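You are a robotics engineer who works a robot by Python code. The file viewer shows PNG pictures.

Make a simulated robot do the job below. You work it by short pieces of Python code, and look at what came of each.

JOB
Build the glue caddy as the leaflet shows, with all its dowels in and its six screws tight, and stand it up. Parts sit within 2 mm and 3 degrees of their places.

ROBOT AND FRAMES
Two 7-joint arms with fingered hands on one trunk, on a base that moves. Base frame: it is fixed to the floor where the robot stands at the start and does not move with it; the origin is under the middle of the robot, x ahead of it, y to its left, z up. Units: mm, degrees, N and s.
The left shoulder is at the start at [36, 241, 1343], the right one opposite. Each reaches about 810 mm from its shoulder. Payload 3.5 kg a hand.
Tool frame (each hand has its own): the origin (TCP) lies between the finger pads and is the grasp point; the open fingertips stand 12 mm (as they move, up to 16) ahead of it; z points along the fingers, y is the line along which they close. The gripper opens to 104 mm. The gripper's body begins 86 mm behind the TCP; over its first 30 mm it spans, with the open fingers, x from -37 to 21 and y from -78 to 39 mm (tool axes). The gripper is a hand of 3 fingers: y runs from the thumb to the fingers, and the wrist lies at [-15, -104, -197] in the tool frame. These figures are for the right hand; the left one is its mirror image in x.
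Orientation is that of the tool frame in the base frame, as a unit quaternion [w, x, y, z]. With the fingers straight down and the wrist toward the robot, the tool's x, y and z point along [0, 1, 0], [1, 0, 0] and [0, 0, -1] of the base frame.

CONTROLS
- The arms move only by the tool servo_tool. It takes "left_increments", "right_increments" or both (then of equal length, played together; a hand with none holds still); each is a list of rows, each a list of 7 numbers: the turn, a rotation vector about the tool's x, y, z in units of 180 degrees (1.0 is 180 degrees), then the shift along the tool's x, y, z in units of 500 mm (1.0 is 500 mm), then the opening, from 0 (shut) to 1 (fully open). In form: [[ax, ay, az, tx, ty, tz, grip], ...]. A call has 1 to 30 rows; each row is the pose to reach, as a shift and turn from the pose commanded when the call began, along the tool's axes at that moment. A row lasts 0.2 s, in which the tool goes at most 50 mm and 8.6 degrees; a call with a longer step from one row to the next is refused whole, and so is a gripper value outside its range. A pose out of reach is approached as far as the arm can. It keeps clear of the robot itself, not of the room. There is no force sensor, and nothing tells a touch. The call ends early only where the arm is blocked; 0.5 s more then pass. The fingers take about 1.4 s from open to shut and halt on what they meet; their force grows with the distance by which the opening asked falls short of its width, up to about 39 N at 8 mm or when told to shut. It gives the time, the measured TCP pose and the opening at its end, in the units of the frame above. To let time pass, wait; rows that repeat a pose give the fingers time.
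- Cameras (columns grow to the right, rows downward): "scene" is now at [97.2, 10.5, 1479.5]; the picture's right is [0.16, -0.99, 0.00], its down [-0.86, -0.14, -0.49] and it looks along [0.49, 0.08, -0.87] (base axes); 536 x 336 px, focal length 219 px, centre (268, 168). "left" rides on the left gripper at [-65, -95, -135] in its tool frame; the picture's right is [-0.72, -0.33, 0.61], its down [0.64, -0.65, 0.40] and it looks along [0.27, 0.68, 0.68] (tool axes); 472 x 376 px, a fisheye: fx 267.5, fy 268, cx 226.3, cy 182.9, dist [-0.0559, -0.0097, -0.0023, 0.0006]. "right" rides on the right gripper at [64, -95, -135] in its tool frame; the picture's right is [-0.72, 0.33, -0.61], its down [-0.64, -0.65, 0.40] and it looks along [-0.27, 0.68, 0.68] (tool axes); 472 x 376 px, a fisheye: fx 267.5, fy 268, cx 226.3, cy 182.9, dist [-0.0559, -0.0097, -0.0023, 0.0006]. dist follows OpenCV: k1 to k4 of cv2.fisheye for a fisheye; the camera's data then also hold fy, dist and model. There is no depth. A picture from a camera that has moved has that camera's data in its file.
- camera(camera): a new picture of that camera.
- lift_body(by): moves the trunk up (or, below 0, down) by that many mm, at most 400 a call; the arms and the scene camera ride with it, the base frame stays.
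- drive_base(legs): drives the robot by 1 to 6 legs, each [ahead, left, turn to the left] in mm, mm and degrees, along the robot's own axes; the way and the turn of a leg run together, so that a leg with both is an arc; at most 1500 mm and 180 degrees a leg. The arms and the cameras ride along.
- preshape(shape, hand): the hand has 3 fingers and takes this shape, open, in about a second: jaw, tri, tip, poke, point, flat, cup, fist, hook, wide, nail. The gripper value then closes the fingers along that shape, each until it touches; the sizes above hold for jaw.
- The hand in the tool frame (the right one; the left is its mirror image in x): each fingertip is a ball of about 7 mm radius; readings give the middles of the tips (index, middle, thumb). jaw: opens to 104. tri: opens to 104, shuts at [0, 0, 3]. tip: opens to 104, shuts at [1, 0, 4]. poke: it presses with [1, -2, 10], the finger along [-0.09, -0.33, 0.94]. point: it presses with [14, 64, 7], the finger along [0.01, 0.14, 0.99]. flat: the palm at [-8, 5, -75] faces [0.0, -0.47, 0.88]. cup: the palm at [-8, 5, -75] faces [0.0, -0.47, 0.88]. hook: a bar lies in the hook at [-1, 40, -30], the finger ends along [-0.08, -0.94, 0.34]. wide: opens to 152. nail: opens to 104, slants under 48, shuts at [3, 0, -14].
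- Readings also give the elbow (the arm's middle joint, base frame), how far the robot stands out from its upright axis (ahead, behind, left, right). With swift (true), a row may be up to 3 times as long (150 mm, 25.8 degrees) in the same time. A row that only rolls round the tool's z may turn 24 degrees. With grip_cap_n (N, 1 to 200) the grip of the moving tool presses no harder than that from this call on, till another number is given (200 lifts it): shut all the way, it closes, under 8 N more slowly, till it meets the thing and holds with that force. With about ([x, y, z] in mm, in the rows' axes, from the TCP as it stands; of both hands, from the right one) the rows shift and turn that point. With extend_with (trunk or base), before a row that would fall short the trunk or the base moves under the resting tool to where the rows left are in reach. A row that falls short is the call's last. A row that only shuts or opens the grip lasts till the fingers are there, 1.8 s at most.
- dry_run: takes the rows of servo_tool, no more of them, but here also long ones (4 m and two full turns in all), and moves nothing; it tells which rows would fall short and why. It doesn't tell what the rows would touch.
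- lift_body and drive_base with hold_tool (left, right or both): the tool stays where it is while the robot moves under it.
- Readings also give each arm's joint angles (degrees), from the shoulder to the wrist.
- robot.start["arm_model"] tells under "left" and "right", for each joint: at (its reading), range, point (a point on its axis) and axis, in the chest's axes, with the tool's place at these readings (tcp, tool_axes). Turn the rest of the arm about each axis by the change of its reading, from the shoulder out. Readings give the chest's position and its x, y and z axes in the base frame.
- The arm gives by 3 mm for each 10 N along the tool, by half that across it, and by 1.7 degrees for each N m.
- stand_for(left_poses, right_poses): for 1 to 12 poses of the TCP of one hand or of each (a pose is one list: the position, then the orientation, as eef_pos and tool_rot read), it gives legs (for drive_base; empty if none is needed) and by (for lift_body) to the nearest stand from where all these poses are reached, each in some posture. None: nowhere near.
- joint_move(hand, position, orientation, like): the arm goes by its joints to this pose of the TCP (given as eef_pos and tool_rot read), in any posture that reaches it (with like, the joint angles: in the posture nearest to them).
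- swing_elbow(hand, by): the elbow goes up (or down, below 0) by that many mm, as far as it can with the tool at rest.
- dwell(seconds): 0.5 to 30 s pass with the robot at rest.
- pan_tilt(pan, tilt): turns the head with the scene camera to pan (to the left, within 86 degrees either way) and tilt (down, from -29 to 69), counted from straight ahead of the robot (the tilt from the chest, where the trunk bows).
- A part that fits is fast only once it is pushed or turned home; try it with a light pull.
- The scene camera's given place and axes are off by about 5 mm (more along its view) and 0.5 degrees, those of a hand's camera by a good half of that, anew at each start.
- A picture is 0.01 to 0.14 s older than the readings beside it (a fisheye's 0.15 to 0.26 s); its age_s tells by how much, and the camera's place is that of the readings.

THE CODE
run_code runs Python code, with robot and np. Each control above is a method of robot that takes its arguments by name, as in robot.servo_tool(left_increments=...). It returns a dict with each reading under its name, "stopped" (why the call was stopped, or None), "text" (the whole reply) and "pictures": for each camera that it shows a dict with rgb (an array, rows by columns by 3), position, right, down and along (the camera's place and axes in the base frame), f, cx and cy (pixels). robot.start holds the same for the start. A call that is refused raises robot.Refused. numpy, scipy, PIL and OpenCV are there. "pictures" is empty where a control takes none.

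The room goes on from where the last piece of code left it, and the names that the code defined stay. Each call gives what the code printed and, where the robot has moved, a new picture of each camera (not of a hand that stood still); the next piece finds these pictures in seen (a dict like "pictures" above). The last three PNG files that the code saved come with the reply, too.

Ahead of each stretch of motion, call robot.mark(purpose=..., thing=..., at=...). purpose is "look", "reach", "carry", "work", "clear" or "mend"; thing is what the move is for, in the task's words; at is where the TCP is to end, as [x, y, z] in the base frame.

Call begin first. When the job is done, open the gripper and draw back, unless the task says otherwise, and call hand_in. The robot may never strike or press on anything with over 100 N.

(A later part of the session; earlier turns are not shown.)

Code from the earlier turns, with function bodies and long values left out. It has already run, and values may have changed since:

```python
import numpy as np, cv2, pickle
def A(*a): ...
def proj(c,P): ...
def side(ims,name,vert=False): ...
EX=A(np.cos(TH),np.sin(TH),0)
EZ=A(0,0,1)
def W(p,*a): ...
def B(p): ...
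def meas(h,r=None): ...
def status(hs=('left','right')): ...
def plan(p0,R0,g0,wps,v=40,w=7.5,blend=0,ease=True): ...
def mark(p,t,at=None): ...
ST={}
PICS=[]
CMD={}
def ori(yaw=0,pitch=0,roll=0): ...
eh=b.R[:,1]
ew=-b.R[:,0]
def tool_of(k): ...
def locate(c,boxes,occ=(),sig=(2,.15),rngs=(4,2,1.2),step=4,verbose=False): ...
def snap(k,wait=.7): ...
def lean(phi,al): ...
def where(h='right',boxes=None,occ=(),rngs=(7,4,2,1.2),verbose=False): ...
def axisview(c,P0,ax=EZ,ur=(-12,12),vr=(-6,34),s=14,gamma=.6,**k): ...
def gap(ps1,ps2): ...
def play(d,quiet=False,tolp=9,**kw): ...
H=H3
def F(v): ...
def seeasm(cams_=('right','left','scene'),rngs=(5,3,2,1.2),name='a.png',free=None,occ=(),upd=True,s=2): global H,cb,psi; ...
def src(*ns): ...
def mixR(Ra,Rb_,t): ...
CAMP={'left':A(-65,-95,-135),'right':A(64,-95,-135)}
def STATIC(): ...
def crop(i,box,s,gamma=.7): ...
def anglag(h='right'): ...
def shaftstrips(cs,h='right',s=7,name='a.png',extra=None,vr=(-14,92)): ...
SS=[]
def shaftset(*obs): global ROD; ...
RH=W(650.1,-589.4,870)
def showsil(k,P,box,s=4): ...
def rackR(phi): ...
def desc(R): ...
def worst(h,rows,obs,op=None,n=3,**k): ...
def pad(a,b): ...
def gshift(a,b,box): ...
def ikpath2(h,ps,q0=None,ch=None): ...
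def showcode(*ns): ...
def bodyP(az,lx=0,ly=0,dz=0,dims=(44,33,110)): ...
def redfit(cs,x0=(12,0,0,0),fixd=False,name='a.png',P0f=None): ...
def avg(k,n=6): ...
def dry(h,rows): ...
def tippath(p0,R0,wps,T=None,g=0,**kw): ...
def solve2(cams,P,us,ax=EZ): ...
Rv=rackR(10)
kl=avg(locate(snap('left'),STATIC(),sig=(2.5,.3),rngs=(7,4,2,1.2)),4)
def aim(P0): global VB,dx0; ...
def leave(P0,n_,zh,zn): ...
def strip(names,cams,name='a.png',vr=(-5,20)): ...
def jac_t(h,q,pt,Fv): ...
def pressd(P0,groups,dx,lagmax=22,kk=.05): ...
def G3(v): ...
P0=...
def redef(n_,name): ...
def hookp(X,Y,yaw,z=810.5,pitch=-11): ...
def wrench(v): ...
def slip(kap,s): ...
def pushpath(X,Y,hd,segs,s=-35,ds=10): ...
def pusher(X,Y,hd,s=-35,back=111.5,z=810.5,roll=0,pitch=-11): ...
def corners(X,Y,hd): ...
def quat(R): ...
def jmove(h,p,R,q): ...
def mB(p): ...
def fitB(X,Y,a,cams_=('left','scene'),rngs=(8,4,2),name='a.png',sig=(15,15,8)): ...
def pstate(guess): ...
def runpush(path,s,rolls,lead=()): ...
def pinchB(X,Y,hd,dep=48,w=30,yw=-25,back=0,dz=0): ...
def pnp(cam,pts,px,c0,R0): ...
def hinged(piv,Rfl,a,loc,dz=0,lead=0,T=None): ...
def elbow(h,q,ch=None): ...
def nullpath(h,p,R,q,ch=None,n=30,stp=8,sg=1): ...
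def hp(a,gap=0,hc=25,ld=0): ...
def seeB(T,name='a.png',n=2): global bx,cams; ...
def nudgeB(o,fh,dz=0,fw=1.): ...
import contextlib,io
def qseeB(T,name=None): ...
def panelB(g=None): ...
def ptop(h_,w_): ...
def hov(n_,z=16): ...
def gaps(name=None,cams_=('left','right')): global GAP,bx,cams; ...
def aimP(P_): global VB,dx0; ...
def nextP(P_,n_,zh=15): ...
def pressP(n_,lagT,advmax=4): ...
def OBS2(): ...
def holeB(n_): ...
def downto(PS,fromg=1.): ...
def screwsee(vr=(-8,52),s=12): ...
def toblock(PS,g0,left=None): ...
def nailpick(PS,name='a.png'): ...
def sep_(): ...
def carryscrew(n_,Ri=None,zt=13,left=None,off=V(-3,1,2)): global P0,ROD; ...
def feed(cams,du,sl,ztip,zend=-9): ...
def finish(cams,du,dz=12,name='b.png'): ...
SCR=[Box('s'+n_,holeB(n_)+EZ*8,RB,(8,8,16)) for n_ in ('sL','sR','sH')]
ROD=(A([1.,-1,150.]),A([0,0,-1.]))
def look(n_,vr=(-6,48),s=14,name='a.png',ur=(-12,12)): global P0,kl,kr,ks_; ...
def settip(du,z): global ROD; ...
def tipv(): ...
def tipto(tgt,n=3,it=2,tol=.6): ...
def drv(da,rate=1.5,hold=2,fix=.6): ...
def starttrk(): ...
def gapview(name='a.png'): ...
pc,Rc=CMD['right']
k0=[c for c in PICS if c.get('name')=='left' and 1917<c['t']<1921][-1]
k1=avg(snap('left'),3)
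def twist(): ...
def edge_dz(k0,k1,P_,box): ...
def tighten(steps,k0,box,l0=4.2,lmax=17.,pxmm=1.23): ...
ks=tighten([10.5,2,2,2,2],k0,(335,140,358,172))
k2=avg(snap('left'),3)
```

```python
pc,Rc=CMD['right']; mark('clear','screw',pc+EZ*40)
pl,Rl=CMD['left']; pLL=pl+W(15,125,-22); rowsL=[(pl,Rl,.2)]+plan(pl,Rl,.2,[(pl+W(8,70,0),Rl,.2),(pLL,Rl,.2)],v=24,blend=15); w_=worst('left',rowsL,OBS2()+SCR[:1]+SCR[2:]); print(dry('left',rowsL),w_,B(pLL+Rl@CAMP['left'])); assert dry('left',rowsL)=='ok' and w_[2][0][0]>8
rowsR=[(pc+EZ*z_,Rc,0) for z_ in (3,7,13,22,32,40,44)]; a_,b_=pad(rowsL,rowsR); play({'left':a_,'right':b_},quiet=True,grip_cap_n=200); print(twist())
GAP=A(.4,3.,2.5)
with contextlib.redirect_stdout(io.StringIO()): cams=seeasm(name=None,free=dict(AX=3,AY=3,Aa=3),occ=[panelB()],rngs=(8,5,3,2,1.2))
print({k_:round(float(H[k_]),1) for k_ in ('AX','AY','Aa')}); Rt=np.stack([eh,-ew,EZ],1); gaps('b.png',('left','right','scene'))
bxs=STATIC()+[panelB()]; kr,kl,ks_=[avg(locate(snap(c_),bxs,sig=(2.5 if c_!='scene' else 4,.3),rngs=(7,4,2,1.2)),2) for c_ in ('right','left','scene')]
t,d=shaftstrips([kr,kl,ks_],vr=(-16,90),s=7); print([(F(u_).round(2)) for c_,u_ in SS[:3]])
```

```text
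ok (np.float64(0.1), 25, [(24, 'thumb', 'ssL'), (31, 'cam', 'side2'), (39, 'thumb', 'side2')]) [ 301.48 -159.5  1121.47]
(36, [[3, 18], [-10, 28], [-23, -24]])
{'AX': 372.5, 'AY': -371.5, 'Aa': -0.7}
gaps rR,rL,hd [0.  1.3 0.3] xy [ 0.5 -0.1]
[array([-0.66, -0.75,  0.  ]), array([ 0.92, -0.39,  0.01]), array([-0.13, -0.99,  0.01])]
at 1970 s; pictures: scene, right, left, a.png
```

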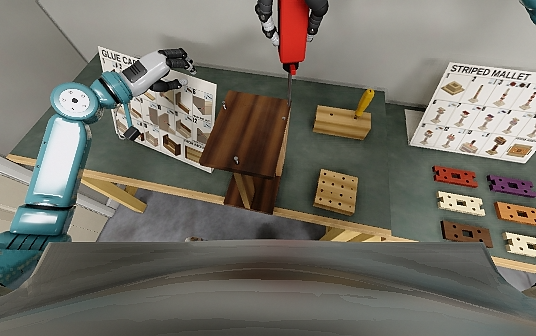

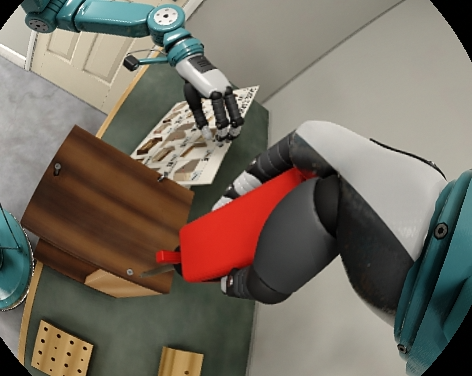

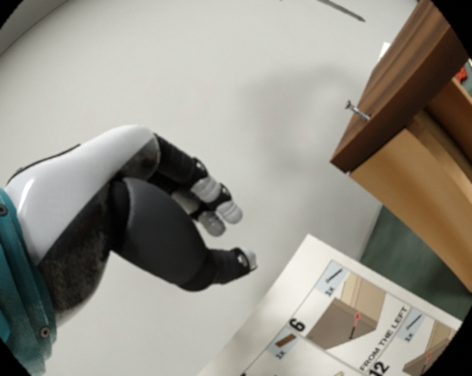

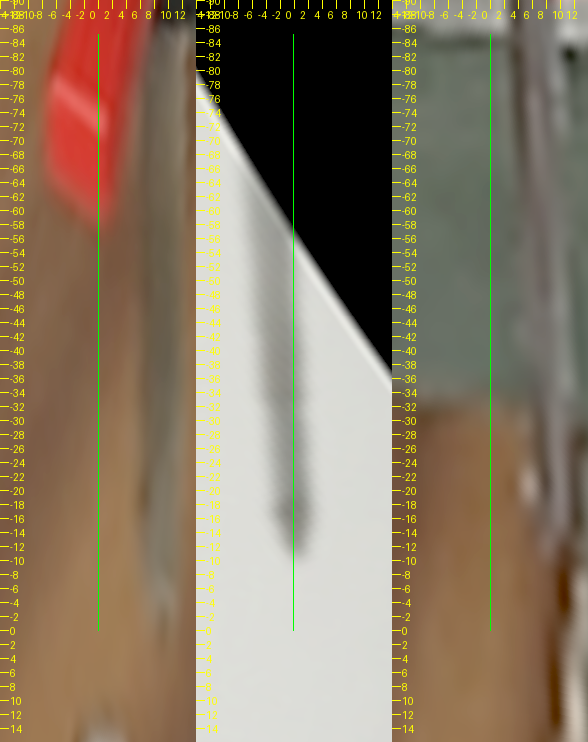

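```python
t,d=shaftset((9,10.3,None),(1.3,-6.5,10.5),(9.5,6,None))
def torack(phi,name='a.png'):
    global kr,ks_,Rv
    Rv=rackR(phi); p0,R0=CMD['right']; t0=p0+R0@ROD[0]; VOx=W(2.3,2.6,3.5)
    wps=[(t0+EZ*14+W(25,-45,0),R0,0),(W(590,-560,1010),mixR(R0,Rv,.8),0),(RH-VOx+EZ*45,Rv,0),(RH-VOx+EZ*12,Rv,0)]
    rows=tippath(p0,R0,wps,v=34,w=6.5,blend=25); d1=dry('right',rows+[(rows[-1][0]-EZ*78,Rv,0)]); tc=min(min(o.dist(A([r_[0]+r_[1]@ROD[0]]))[0] for o in OBS2()+SCR[:1]+SCR[2:] if o.name not in('red','rack')) for r_ in rows)
    print(len(rows),d1,round(tc),desc(Rv),ikpath2('right',rows)[-1][0].round()); assert d1=='ok' and tc>12
    play({'right':rows+rows[-1:]},quiet=True); return racklook(name)
def racklook(name='a.png'):
    global kr,ks_
    bxs=STATIC()+[panelB()]; kr,ks_=[avg(locate(snap(c_),bxs,sig=(2.5 if c_!='scene' else 4,.3),rngs=(7,4,2,1.2)),3) for c_ in ('right','scene')]
    p,R=tool_of(kr); t=p+R@ROD[0]; print('tip-hole',B(t-RH).round(1),'dir',B(R@ROD[1]).round(3),twist())
    ims=[axisview(c_,RH,EZ,ur=(-14,14),vr=(-14,70),s=8,pts=[t,RH,t+R@ROD[1]*50]) for c_ in (kr,ks_)]; print([B(u_).round(2) for _,u_ in ims]); uv=proj(kr,RH)
    side([i_ for i_,_ in ims]+[crop(kr,(int(uv[0]-20),int(uv[1]-24),int(uv[0]+36),int(uv[1]+20)),14,.8)],name); return t
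mark('mend','driver',RH+EZ*90); t=torack(0)
```

```text
ROD [ -3.8 -10.3 144.1] [-0.07  0.07 -0.99]
18 ok 41 y az 0 el 4 | z az -43 tilt 6 [ 63.  27. -65.  75.  26. -72.  57.]
tip-hole [-0.5 -1.4 10.5] dir [0.01 0.   1.  ] (35, [[7, 16], [-8, 27], [-23, -24]])
[array([-0.64, -0.77,  0.  ]), array([-0.19, -0.98,  0.  ])]
at 1974 s; pictures: scene, right, a.png
```

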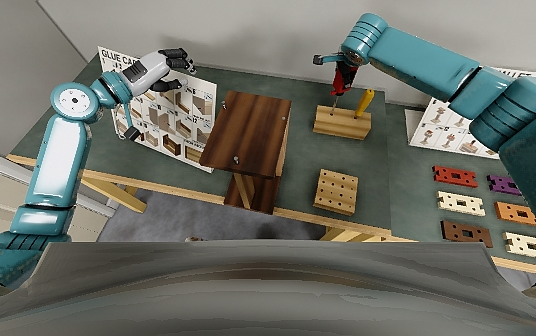

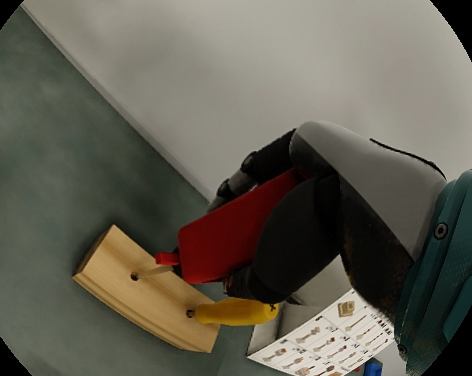

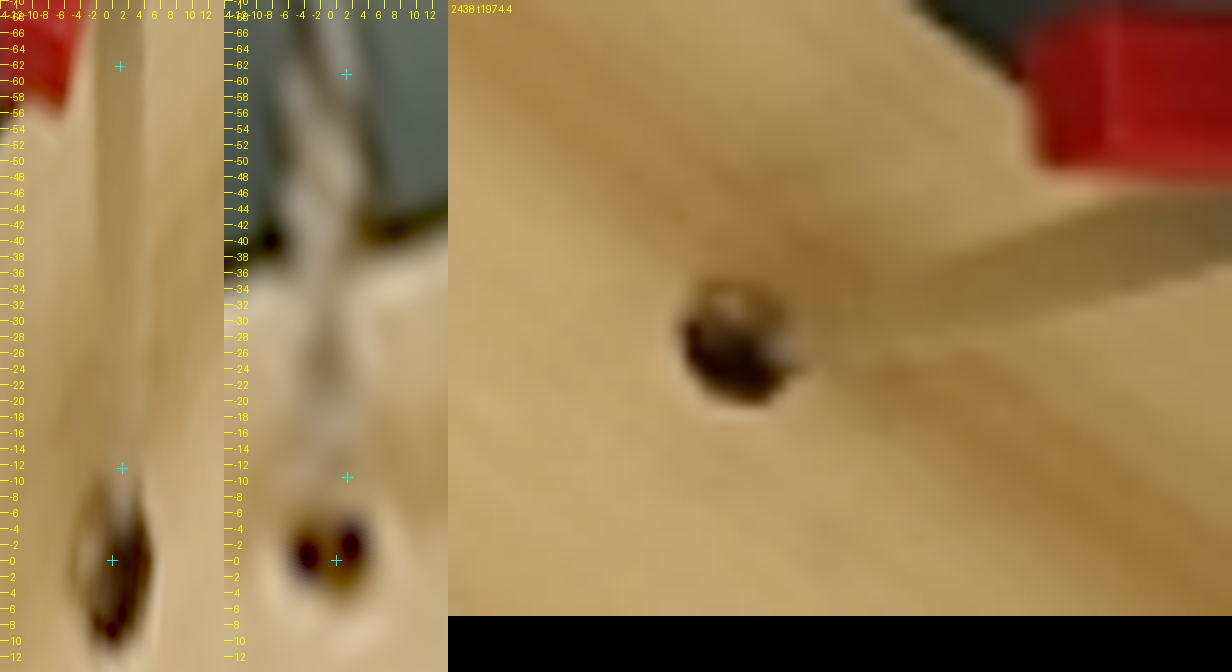

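```python
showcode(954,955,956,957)
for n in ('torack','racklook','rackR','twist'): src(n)
status()
```

```text
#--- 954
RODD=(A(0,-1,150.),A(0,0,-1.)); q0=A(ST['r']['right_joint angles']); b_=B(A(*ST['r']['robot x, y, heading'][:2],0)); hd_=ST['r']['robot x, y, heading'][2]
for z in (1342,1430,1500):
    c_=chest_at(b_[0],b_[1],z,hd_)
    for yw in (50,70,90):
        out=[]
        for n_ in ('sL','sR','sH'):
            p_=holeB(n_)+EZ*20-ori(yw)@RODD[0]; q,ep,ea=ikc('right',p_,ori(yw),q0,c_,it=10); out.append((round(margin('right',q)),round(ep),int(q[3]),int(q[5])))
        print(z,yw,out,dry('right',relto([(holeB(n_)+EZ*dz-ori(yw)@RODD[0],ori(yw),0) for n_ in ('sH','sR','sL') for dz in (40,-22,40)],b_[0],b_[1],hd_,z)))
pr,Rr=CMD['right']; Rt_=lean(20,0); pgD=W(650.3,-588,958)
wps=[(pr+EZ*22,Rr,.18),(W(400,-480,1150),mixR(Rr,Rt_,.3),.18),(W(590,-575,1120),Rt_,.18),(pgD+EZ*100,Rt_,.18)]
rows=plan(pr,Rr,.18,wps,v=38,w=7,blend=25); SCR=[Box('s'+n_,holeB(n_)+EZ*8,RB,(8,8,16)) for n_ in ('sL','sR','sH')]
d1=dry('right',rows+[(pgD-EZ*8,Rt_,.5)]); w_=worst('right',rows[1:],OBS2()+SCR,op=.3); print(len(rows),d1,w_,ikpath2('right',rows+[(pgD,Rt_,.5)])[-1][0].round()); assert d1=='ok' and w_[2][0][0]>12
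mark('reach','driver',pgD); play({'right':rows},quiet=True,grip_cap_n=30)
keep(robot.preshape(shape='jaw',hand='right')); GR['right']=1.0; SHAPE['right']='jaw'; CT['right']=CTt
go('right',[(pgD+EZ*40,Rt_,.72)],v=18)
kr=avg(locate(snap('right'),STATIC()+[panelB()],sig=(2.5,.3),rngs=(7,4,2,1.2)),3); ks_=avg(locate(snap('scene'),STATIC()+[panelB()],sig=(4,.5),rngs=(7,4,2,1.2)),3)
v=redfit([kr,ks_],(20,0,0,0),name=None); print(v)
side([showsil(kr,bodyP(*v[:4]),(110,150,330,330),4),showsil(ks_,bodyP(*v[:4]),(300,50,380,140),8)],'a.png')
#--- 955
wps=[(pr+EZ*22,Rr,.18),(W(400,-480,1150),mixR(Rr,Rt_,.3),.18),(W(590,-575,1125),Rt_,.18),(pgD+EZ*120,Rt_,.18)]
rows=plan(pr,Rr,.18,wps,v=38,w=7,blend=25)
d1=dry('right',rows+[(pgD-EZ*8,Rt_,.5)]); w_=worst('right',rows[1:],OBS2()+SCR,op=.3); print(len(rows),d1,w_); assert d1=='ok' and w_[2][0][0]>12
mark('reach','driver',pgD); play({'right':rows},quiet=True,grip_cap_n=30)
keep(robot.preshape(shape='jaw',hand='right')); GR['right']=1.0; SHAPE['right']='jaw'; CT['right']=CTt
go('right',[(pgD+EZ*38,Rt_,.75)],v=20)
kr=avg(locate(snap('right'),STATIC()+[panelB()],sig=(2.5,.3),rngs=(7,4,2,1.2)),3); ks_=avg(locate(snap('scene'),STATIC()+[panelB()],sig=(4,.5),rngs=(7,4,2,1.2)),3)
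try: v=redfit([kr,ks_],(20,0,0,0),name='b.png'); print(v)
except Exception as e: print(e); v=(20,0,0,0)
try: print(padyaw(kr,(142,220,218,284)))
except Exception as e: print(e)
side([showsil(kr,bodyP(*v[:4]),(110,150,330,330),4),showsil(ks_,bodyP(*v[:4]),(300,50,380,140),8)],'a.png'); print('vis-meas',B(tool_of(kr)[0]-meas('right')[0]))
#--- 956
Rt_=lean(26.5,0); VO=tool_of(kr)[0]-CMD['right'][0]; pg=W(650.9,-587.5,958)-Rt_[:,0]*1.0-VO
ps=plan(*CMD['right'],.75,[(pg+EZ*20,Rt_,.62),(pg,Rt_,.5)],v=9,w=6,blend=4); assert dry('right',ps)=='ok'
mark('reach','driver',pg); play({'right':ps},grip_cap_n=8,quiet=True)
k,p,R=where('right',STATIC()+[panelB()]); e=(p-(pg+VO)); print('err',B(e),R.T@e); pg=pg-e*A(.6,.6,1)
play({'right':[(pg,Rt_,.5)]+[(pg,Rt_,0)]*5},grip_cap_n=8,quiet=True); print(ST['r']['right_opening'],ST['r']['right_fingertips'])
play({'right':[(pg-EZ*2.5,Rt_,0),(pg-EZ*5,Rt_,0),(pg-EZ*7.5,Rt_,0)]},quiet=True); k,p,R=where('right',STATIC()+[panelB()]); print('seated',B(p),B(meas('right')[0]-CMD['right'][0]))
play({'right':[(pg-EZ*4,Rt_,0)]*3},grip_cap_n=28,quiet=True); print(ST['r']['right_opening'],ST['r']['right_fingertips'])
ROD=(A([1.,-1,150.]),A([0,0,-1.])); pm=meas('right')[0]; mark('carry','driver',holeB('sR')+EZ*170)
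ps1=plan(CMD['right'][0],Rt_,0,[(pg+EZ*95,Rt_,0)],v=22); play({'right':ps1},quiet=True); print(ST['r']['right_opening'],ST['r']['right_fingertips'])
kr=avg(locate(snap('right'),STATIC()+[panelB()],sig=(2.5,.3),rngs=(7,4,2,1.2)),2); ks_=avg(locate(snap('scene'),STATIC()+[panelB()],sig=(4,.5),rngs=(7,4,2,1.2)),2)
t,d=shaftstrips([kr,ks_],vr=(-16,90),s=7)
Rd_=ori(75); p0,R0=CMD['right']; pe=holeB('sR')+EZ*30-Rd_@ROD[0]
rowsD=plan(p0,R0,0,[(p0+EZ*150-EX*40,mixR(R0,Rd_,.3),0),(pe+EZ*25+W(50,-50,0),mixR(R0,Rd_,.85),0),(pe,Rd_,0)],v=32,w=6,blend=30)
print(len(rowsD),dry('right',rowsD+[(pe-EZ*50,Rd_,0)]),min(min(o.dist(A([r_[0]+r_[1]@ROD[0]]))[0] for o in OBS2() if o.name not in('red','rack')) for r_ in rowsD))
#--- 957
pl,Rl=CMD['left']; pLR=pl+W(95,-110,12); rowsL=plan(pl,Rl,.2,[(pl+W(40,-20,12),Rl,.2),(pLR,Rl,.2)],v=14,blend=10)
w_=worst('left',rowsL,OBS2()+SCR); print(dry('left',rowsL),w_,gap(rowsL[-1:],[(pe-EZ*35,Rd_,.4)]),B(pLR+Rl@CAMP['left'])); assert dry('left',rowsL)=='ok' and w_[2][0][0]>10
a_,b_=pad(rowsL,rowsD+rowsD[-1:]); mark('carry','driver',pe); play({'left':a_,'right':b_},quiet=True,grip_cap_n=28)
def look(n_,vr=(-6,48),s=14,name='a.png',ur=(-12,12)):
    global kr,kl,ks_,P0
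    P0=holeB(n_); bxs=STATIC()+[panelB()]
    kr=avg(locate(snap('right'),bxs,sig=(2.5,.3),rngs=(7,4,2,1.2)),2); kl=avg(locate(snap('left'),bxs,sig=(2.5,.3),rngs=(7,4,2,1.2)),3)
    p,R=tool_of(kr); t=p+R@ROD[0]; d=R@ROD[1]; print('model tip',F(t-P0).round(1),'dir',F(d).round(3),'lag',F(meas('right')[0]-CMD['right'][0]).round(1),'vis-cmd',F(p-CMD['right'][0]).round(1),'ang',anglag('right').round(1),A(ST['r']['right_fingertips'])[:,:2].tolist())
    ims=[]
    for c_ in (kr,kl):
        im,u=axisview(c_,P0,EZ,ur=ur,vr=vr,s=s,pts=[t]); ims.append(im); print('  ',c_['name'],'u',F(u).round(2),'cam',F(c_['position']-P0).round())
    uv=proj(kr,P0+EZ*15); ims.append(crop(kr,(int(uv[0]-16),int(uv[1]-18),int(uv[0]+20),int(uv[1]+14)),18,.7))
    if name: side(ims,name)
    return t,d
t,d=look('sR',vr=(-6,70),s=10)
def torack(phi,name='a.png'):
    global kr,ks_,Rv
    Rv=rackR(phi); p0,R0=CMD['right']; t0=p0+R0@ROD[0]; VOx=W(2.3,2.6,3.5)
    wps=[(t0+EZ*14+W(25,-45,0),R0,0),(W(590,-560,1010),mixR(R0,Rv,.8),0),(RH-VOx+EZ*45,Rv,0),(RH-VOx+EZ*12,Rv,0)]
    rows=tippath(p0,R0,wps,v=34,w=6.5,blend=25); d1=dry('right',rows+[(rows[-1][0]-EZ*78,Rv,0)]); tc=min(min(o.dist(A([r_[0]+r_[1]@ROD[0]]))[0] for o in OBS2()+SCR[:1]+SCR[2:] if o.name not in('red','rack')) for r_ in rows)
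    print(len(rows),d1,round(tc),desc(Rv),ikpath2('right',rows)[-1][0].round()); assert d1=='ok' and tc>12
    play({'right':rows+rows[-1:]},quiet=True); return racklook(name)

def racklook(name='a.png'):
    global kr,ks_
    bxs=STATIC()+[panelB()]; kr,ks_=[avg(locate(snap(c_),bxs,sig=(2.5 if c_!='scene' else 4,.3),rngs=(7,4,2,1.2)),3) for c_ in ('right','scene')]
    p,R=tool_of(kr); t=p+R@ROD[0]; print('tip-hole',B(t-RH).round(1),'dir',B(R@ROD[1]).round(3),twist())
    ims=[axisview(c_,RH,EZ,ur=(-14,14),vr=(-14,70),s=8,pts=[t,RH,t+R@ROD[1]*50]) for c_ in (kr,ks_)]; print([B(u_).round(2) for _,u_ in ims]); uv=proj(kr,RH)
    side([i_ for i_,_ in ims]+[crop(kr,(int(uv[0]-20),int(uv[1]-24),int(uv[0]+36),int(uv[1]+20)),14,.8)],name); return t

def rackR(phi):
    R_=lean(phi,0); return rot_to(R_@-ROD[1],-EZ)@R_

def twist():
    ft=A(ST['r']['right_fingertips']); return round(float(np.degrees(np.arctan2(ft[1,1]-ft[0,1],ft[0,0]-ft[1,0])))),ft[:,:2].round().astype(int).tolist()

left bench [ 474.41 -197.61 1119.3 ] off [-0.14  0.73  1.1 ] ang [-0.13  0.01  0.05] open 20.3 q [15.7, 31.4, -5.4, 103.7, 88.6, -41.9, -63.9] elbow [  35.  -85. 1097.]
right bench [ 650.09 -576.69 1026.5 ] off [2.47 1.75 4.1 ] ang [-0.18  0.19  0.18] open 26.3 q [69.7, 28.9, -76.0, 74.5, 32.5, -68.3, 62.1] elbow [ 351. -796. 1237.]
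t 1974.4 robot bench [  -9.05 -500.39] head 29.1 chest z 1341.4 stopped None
at 1974 s; pictures: none, as the robot has not moved
```

```python
p0,R0=CMD['right']; t=racklook(None); dz0=B(t-RH)[2]; print('dz0',dz0)
mark('carry','driver',p0-EZ*74)
play({'right':[(p0-EZ*z,R0,0) for z in (5,11,18,26)]},quiet=True,grip_cap_n=20)
lag=B(meas('right')[0]-CMD['right'][0]); print('lag',lag.round(1),twist())
if lag[2]<7:
    play({'right':[(p0-EZ*z,R0,0) for z in (38,50,61,68,72)]},quiet=True)
    lag=B(meas('right')[0]-CMD['right'][0]); k,p,R=where('right',STATIC()+[panelB()]); print('lag',lag.round(1),twist(),'tcp',B(p).round(1),'tip z',B(p+R@ROD[0]).round(1))
side([crop(snap('right'),(60,100,400,376),2),crop(snap('scene'),(280,40,400,150),5)],'a.png')
```

```text
tip-hole [-0.5 -1.3 10.5] dir [0.01 0.   1.  ] (35, [[7, 16], [-8, 27], [-23, -24]])
[array([-0.64, -0.77,  0.  ]), array([-0.19, -0.98,  0.  ])]
dz0 10.545261388724498
lag [2.  2.4 3. ] (30, [[5, 19], [-8, 27], [-21, -26]])
lag [1.6 1.4 4.5] (28, [[5, 19], [-9, 27], [-21, -26]]) tcp [ 650.2 -576.9  955.4] tip z [ 648.9 -590.9  811.6]
at 1977 s; pictures: scene, right, a.png
```

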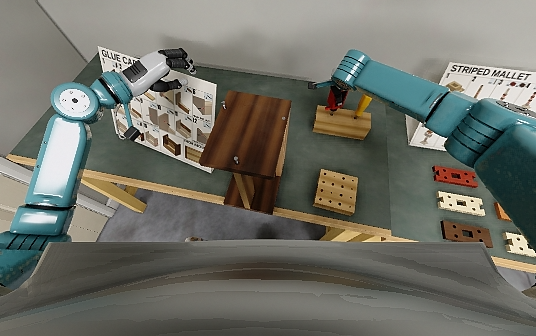

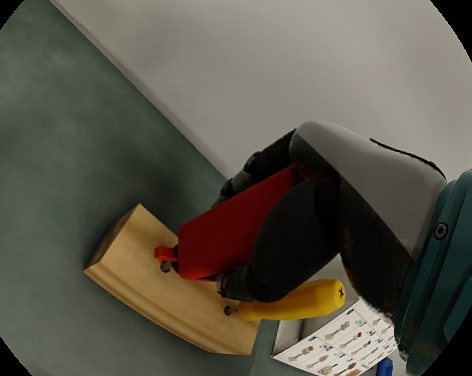

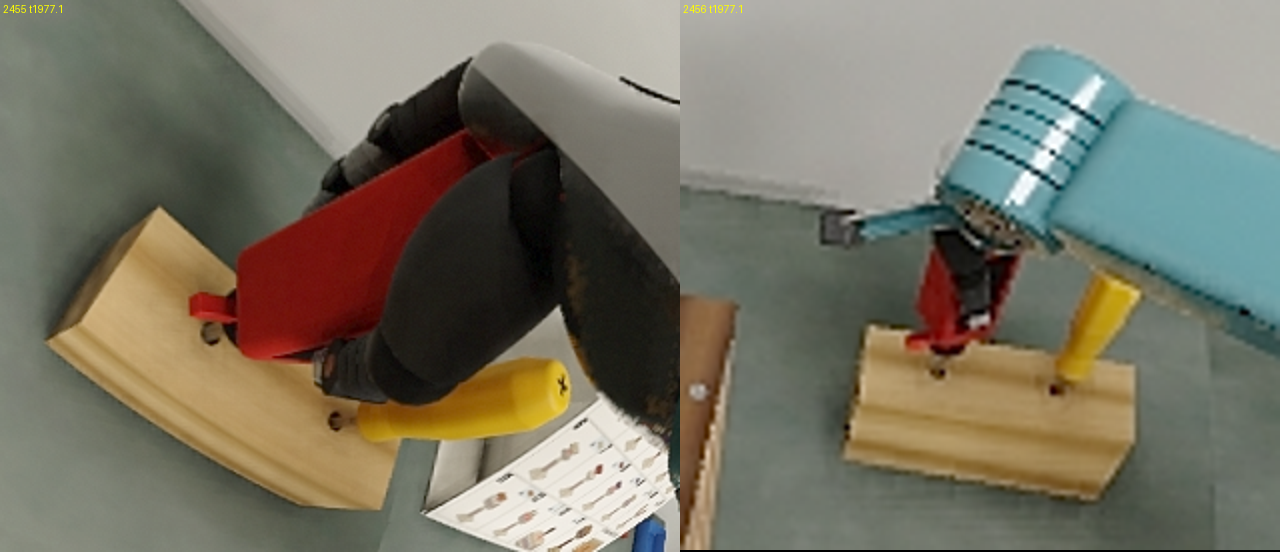

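```python
p0,R0=CMD['right']; mark('clear','driver',p0+EZ*30)
Rt_=lean(18,0); pup=W(650.3,-588,958)+EZ*32-W(2,2,3.5)
rows=[(p0-EZ*2,R0,0),(p0-EZ*2,R0,.4),(p0-EZ*2,R0,.55),(p0-EZ*2,R0,.68)]+plan(p0-EZ*2,R0,.68,[(pup,Rt_,.75)],v=12,w=6)
assert dry('right',rows)=='ok'
play({'right':rows},quiet=True,grip_cap_n=20)
kr=avg(locate(snap('right'),STATIC()+[panelB()],sig=(2.5,.3),rngs=(7,4,2,1.2)),3); ks_=avg(locate(snap('scene'),STATIC()+[panelB()],sig=(4,.5),rngs=(7,4,2,1.2)),3)
try: v=redfit([kr,ks_],(33,0,0,0),name='b.png'); print(v)
except Exception as e: print(e); v=(33,0,0,0)
side([showsil(kr,bodyP(*v[:4]),(110,150,330,330),4),showsil(ks_,bodyP(*v[:4]),(300,50,380,140),8)],'a.png'); print('vis-meas',B(tool_of(kr)[0]-meas('right')[0]))
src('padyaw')
```

```text
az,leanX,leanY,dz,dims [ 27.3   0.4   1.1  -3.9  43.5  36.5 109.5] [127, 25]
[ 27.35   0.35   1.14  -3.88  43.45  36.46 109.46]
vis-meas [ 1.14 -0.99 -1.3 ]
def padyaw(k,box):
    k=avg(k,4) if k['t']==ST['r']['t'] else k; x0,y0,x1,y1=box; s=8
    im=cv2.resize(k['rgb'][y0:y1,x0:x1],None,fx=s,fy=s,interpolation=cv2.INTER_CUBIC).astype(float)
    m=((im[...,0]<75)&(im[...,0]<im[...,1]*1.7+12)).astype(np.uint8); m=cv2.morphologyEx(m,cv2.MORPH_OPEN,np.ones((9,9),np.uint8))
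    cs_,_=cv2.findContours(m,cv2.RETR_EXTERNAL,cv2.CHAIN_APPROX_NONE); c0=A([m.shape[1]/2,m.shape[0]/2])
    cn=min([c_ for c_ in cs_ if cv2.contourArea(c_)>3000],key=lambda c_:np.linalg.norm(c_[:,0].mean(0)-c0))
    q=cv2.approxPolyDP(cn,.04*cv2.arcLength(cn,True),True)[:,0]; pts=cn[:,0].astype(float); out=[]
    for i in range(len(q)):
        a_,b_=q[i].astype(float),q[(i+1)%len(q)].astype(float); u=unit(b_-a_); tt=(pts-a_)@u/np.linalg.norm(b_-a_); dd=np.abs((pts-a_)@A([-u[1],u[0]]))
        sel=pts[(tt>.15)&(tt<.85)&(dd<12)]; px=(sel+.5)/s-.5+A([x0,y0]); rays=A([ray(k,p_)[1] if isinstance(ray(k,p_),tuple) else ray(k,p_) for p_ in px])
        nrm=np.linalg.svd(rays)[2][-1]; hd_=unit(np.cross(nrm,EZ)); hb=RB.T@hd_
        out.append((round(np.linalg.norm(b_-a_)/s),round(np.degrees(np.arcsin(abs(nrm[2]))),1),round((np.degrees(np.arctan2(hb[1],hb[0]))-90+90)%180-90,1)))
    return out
at 1981 s; pictures: scene, right, b.png, a.png
```

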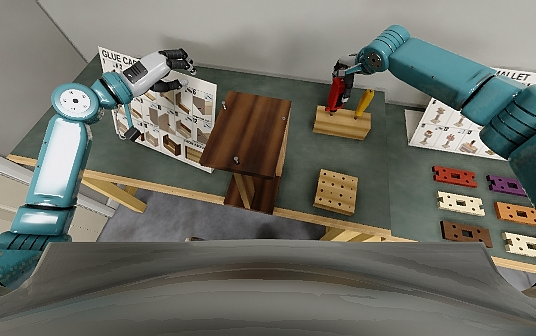

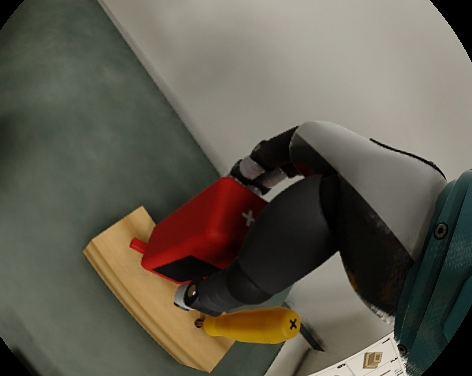

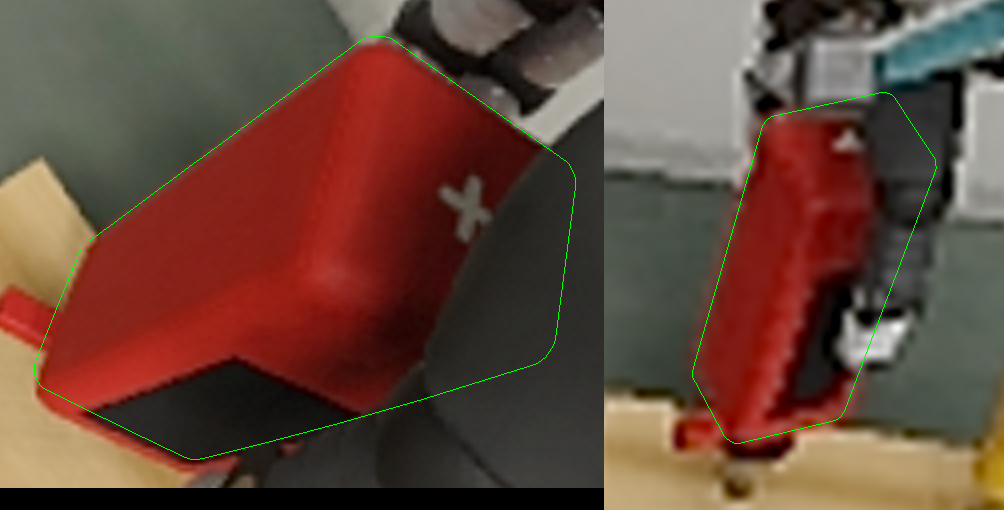

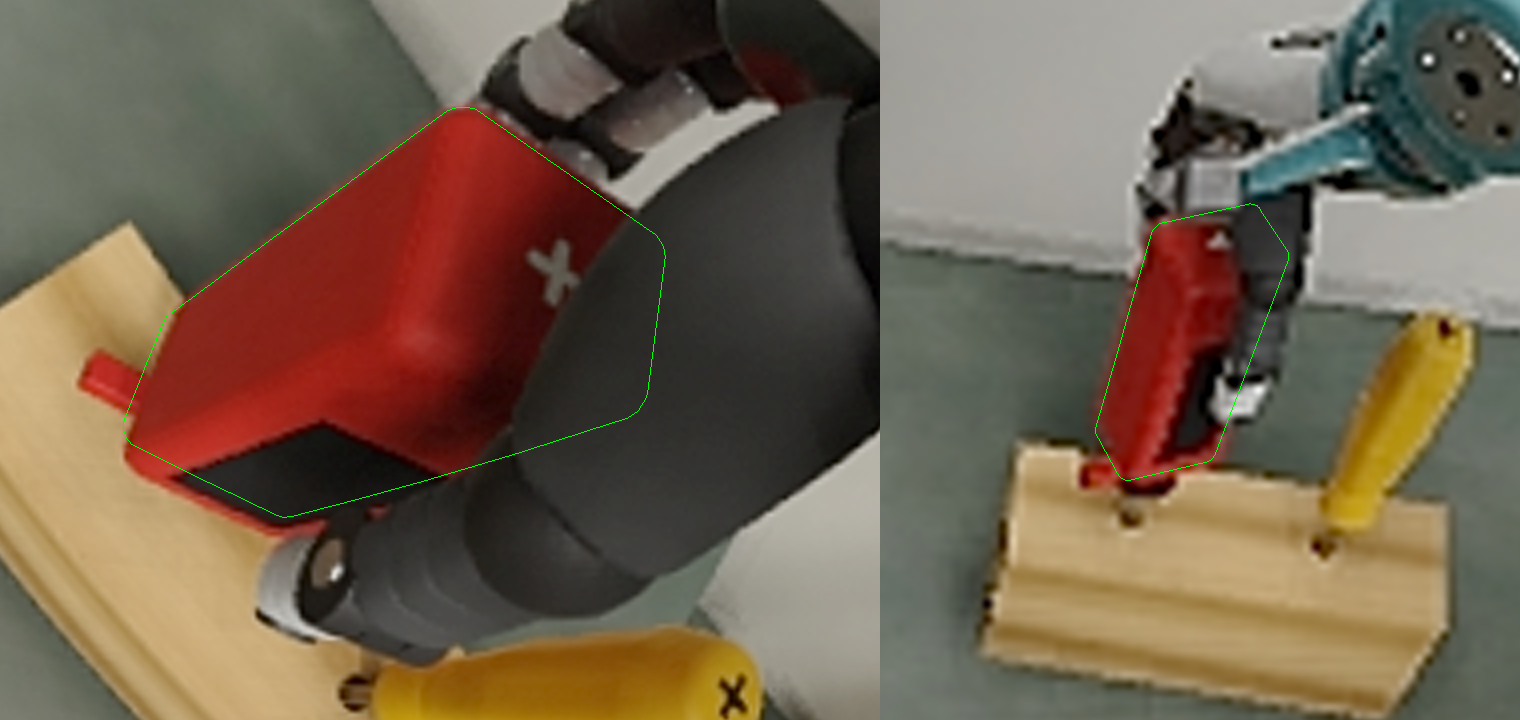

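```python
Rt_=lean(28.5,0); VO=tool_of(kr)[0]-CMD['right'][0]; pg=W(650.9,-587.3,957)-Rt_[:,0]*1.0-VO
ps=plan(*CMD['right'],.75,[(pg+EZ*14,Rt_,.62),(pg,Rt_,.5)],v=9,w=6,blend=4); assert dry('right',ps)=='ok'
mark('reach','driver',pg); play({'right':ps},grip_cap_n=8,quiet=True)
k,p,R=where('right',STATIC()+[panelB()]); e=(p-(pg+VO)); print('err',B(e),R.T@e); pg=pg-e*A(.6,.6,1)
play({'right':[(pg,Rt_,.5)]+[(pg,Rt_,0)]*4},grip_cap_n=8,quiet=True); print(ST['r']['right_opening'],ST['r']['right_fingertips'])
l0=B(meas('right')[0]-CMD['right'][0])[2]
play({'right':[(pg-EZ*3,Rt_,0),(pg-EZ*6,Rt_,0),(pg-EZ*9,Rt_,0),(pg-EZ*11,Rt_,0)]},quiet=True); k,p,R=where('right',STATIC()+[panelB()]); l1=B(meas('right')[0]-CMD['right'][0])[2]; print('seated',B(p),l0,l1)
zb=max(0,min(5,l1-l0-1.5))
play({'right':[(pg-EZ*(11-zb),Rt_,0)]*3},grip_cap_n=28,quiet=True); print(ST['r']['right_opening'],ST['r']['right_fingertips'])
ROD=(A([1.,-1,148.]),A([0,0,-1.])); mark('carry','driver',holeB('sL')+EZ*178)
ps1=plan(CMD['right'][0],Rt_,0,[(pg+EZ*95,Rt_,0)],v=22); play({'right':ps1},quiet=True); print(ST['r']['right_opening'],ST['r']['right_fingertips'])
kr=avg(locate(snap('right'),STATIC()+[panelB()],sig=(2.5,.3),rngs=(7,4,2,1.2)),2); ks_=avg(locate(snap('scene'),STATIC()+[panelB()],sig=(4,.5),rngs=(7,4,2,1.2)),2)
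t,d=shaftstrips([kr,ks_],vr=(-16,90),s=7)
Rd_=ori(75); p0,R0=CMD['right']; pe=holeB('sL')+EZ*32-Rd_@ROD[0]
rowsD=plan(p0,R0,0,[(p0+EZ*165-EX*30,mixR(R0,Rd_,.3),0),(pe+EZ*22+W(40,-70,0),mixR(R0,Rd_,.85),0),(pe,Rd_,0)],v=32,w=6,blend=30)
print(len(rowsD),dry('right',rowsD+[(pe-EZ*50,Rd_,0)]),min(min(o.dist(A([r_[0]+r_[1]@ROD[0]]))[0] for o in OBS2()+SCR if o.name not in('red','rack')) for r_ in rowsD), gap([(*CMD['left'],.2)],[(pe-EZ*45,Rd_,.4)]))
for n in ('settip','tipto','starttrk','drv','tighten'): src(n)
```

```text
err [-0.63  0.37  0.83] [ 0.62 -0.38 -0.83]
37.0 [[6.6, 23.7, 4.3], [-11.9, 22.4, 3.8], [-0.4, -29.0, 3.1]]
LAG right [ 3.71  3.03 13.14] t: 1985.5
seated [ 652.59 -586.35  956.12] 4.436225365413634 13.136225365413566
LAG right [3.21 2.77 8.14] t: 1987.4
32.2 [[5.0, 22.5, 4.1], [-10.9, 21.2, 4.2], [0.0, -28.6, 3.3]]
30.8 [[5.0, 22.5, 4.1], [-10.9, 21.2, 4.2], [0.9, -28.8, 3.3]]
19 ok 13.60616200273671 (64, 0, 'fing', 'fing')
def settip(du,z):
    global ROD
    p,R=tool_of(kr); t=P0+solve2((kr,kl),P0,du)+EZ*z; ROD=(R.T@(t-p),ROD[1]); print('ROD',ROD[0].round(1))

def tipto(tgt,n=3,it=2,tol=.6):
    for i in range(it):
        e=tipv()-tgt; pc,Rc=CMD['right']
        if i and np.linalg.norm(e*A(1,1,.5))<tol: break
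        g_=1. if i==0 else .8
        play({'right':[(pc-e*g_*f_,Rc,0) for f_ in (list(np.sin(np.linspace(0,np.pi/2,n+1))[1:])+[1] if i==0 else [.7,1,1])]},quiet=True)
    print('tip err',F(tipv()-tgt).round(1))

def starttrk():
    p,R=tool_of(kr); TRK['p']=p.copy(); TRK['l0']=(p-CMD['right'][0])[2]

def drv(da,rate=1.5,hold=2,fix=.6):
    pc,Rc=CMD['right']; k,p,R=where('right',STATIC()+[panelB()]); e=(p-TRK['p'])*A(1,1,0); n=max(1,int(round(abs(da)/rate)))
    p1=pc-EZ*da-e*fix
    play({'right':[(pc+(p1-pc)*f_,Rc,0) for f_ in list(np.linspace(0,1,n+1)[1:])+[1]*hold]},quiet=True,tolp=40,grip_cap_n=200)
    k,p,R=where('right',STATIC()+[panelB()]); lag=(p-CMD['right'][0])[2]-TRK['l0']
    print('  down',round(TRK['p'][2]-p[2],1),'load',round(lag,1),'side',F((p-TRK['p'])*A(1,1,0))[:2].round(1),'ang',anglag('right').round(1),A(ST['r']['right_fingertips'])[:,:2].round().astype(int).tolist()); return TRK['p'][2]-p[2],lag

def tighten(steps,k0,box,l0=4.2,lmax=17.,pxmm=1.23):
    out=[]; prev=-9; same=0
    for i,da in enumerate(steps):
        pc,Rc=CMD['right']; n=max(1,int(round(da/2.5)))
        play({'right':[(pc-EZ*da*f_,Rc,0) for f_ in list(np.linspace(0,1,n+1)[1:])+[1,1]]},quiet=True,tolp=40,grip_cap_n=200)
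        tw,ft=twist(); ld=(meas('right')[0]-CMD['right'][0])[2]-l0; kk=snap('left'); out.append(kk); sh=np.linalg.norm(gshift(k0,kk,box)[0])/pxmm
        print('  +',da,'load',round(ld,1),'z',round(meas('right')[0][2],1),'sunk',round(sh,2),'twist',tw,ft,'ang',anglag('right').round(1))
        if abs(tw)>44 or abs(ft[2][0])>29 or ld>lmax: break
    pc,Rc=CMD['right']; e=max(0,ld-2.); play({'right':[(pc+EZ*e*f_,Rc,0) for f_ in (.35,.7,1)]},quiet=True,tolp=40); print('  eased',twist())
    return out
at 1989 s; pictures: scene, right, a.png
```

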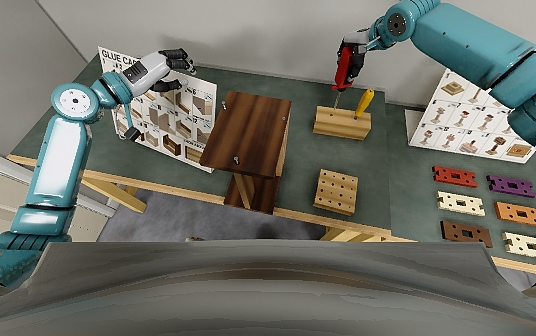

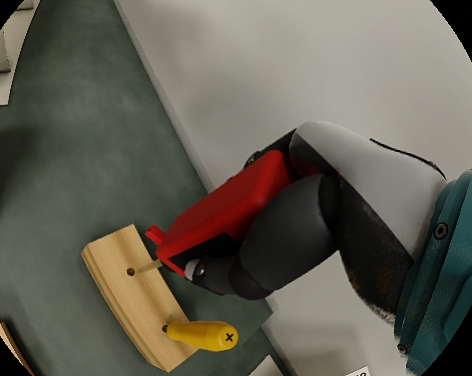

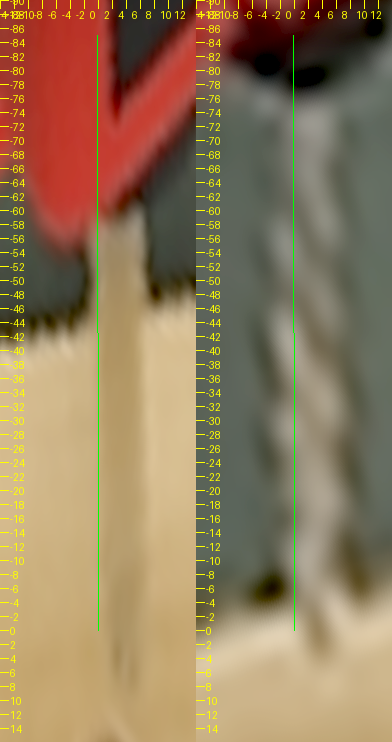

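```python
ROD=(A([1.,-1,153.]),A([0,0,-1.]))
Rd_=ori(75); p0,R0=CMD['right']; pe=holeB('sL')+EZ*30-Rd_@ROD[0]-W(2.3,2.3,2)
rowsD=plan(p0,R0,0,[(p0+EZ*175-EX*30,mixR(R0,Rd_,.3),0),(pe+EZ*24+W(40,-70,0),mixR(R0,Rd_,.85),0),(pe,Rd_,0)],v=32,w=6,blend=30)
d1=dry('right',rowsD+[(pe-EZ*50,Rd_,0)]); tc=min(min(o.dist(A([r_[0]+r_[1]@ROD[0]]))[0] for o in OBS2()+SCR if o.name not in('red','rack')) for r_ in rowsD[:-2]); print(len(rowsD),d1,tc); assert d1=='ok' and tc>11
mark('carry','driver',pe); play({'right':rowsD+rowsD[-1:]},quiet=True,grip_cap_n=28)
t,d=look('sL',vr=(-6,70),s=10)
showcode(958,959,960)
```

```text
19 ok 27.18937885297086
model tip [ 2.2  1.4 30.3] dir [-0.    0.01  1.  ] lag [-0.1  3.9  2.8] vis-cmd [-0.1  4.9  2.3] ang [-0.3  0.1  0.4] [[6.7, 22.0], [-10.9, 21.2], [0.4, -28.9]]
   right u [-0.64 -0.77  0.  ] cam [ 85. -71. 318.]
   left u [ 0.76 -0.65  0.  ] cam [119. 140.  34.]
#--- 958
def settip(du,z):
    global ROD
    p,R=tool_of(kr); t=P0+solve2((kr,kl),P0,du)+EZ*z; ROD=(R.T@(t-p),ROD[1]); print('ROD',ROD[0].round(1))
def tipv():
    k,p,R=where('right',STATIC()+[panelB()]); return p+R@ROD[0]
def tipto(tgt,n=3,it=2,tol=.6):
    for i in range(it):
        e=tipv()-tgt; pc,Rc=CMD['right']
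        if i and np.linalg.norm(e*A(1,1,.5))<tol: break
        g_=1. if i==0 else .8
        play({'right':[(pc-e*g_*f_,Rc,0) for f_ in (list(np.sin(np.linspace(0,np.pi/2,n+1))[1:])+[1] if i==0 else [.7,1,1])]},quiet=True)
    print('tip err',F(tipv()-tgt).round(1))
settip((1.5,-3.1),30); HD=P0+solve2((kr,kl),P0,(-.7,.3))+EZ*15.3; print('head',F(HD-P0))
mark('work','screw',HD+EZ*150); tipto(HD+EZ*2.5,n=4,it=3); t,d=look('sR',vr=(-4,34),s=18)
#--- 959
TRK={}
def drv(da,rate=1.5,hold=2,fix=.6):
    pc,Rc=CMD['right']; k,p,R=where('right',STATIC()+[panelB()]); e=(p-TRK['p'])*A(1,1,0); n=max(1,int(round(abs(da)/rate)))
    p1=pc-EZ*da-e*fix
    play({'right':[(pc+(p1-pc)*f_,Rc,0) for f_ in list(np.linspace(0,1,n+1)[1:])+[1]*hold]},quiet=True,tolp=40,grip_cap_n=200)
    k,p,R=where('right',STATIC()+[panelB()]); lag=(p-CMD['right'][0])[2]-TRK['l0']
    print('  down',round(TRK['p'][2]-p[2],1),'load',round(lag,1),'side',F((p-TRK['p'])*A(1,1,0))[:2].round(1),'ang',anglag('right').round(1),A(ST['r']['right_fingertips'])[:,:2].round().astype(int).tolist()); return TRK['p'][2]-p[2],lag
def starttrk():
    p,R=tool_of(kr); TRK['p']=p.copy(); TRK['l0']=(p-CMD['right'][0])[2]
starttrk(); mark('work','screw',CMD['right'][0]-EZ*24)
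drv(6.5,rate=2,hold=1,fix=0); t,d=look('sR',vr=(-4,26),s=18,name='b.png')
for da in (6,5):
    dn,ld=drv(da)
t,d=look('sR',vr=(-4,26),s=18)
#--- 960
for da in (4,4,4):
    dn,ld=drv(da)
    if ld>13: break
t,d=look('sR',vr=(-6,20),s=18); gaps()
at 1994 s; pictures: scene, right, a.png
```

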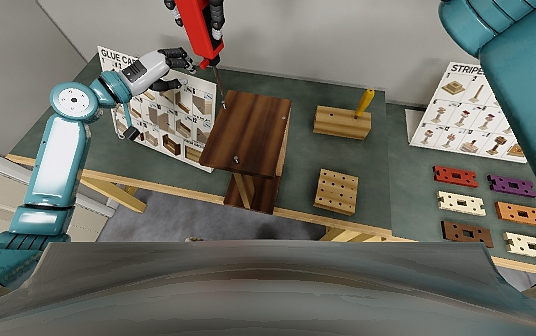

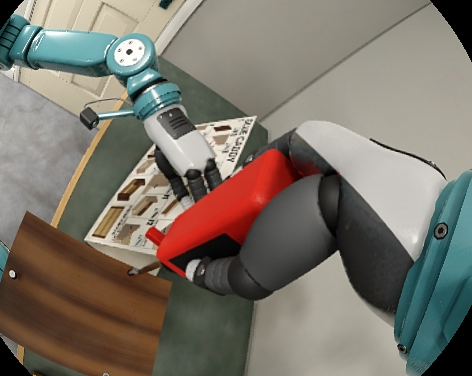

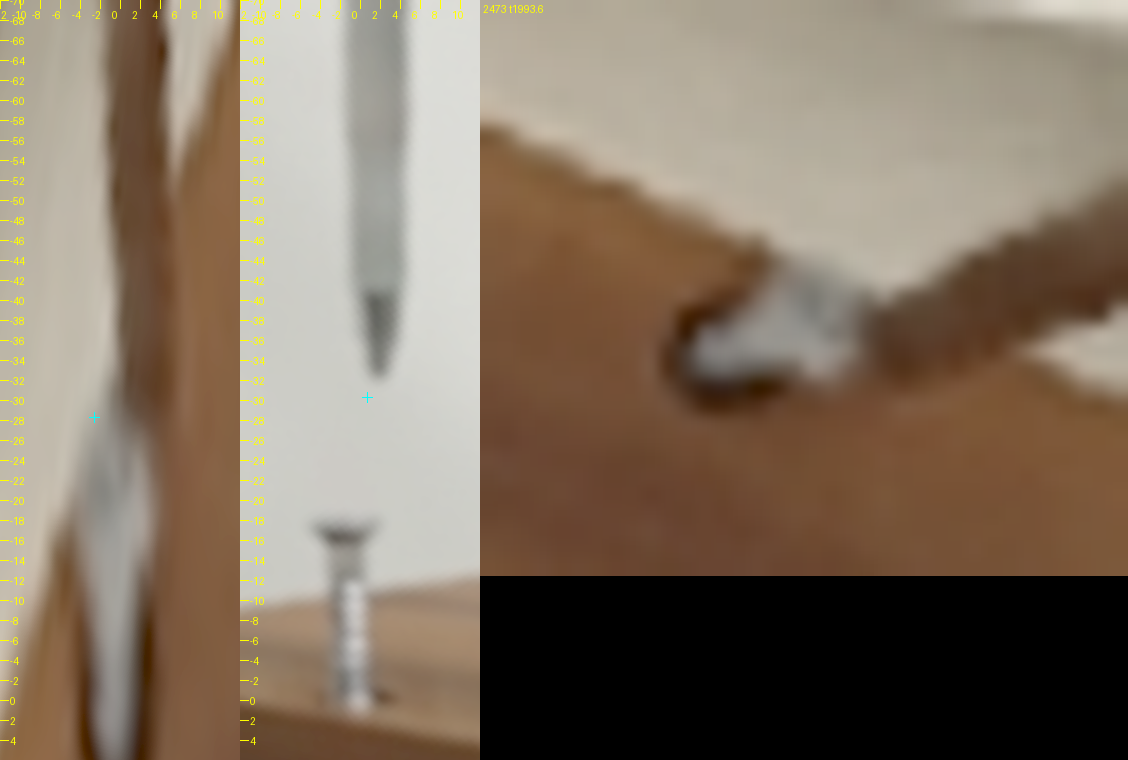

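```python
settip((2.7,1.9),32.2); HD=P0+solve2((kr,kl),P0,(-.5,-1.4))+EZ*18; print('head',F(HD-P0))
mark('work','screw',HD+EZ*150); tipto(HD+EZ*2.5,n=4,it=3); t,d=look('sL',vr=(-4,40),s=16)
```

```text
ROD [ -2.6  -5.  151.2]
head [-0.75  1.28 18.  ]
tip err [-1.3 -0.8 -0.1]
model tip [-2.1  0.4 20.4] dir [-0.    0.01  1.  ] lag [-3.   0.5  1.6] vis-cmd [-3.4  2.5  2.7] ang [-0.3  0.1  0.4] [[5.9, 21.9], [-10.9, 21.2], [1.7, -28.8]]
   right u [-0.63 -0.77  0.  ] cam [ 83. -68. 306.]
   left u [ 0.76 -0.65  0.  ] cam [119. 140.  34.]
at 1996 s; pictures: scene, right, a.png
```

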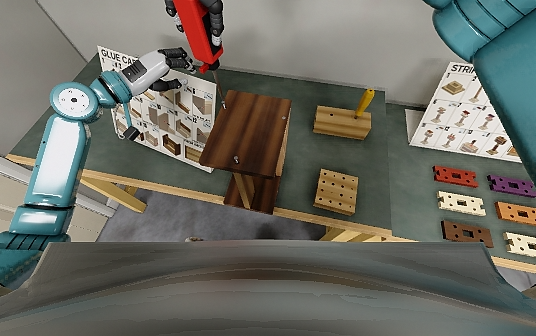

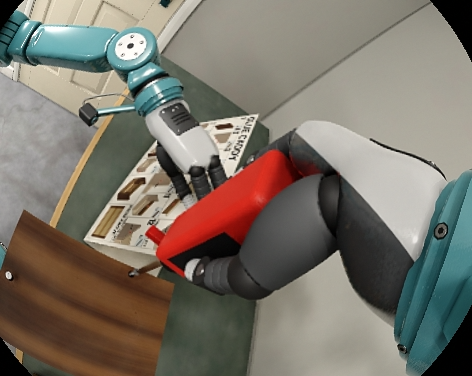

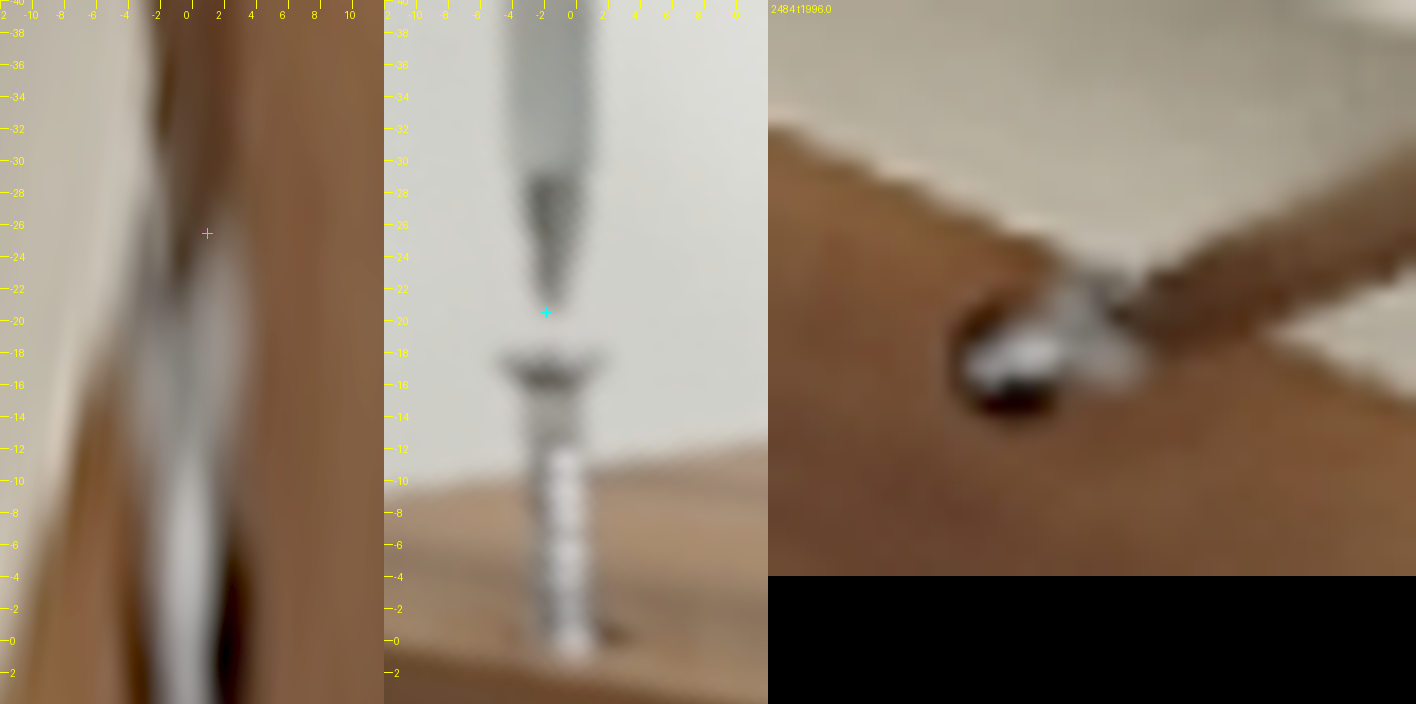

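```python
starttrk(); mark('work','screw',CMD['right'][0]-EZ*26)
drv(6.5,rate=2,hold=1,fix=0); t,d=look('sL',vr=(-4,30),s=16,name='b.png')
for da in (6,5):
    dn,ld=drv(da)
    if ld>12: break
t,d=look('sL',vr=(-4,30),s=16)
```

```text
down 4.8 load 1.7 side [1.6 0.2] ang [-0.3  0.1  0.4] [[4, 22], [-10, 21], [1, -28]]
model tip [-0.9  0.7 15.6] dir [-0.    0.01  1.  ] lag [-1.3  1.9  5.4] vis-cmd [-1.8  2.8  4.3] ang [-0.3  0.1  0.4] [[3.7, 22.1], [-10.4, 21.4], [1.0, -27.7]]
   right u [-0.62 -0.78  0.  ] cam [ 85. -68. 301.]
   left u [ 0.76 -0.65  0.  ] cam [120. 140.  34.]
  down 7.2 load 5.3 side [2.  0.3] ang [-0.2  0.3  0.5] [[4, 21], [-10, 21], [-1, -29]]
  down 10.3 load 7.2 side [0.9 0.7] ang [-0.1  0.4  0.6] [[4, 21], [-10, 22], [-3, -29]]
model tip [-1.2  1.3  9.7] dir [-0.    0.01  1.  ] lag [ 1.2  1.9 11.2] vis-cmd [-0.5  3.5  9.4] ang [-0.1  0.4  0.6] [[4.2, 21.4], [-10.0, 21.8], [-2.9, -28.8]]
   right u [-0.63 -0.77  0.  ] cam [ 83. -68. 296.]
   left u [ 0.76 -0.65  0.  ] cam [120. 139.  35.]
at 2004 s; pictures: scene, right, b.png, a.png
```

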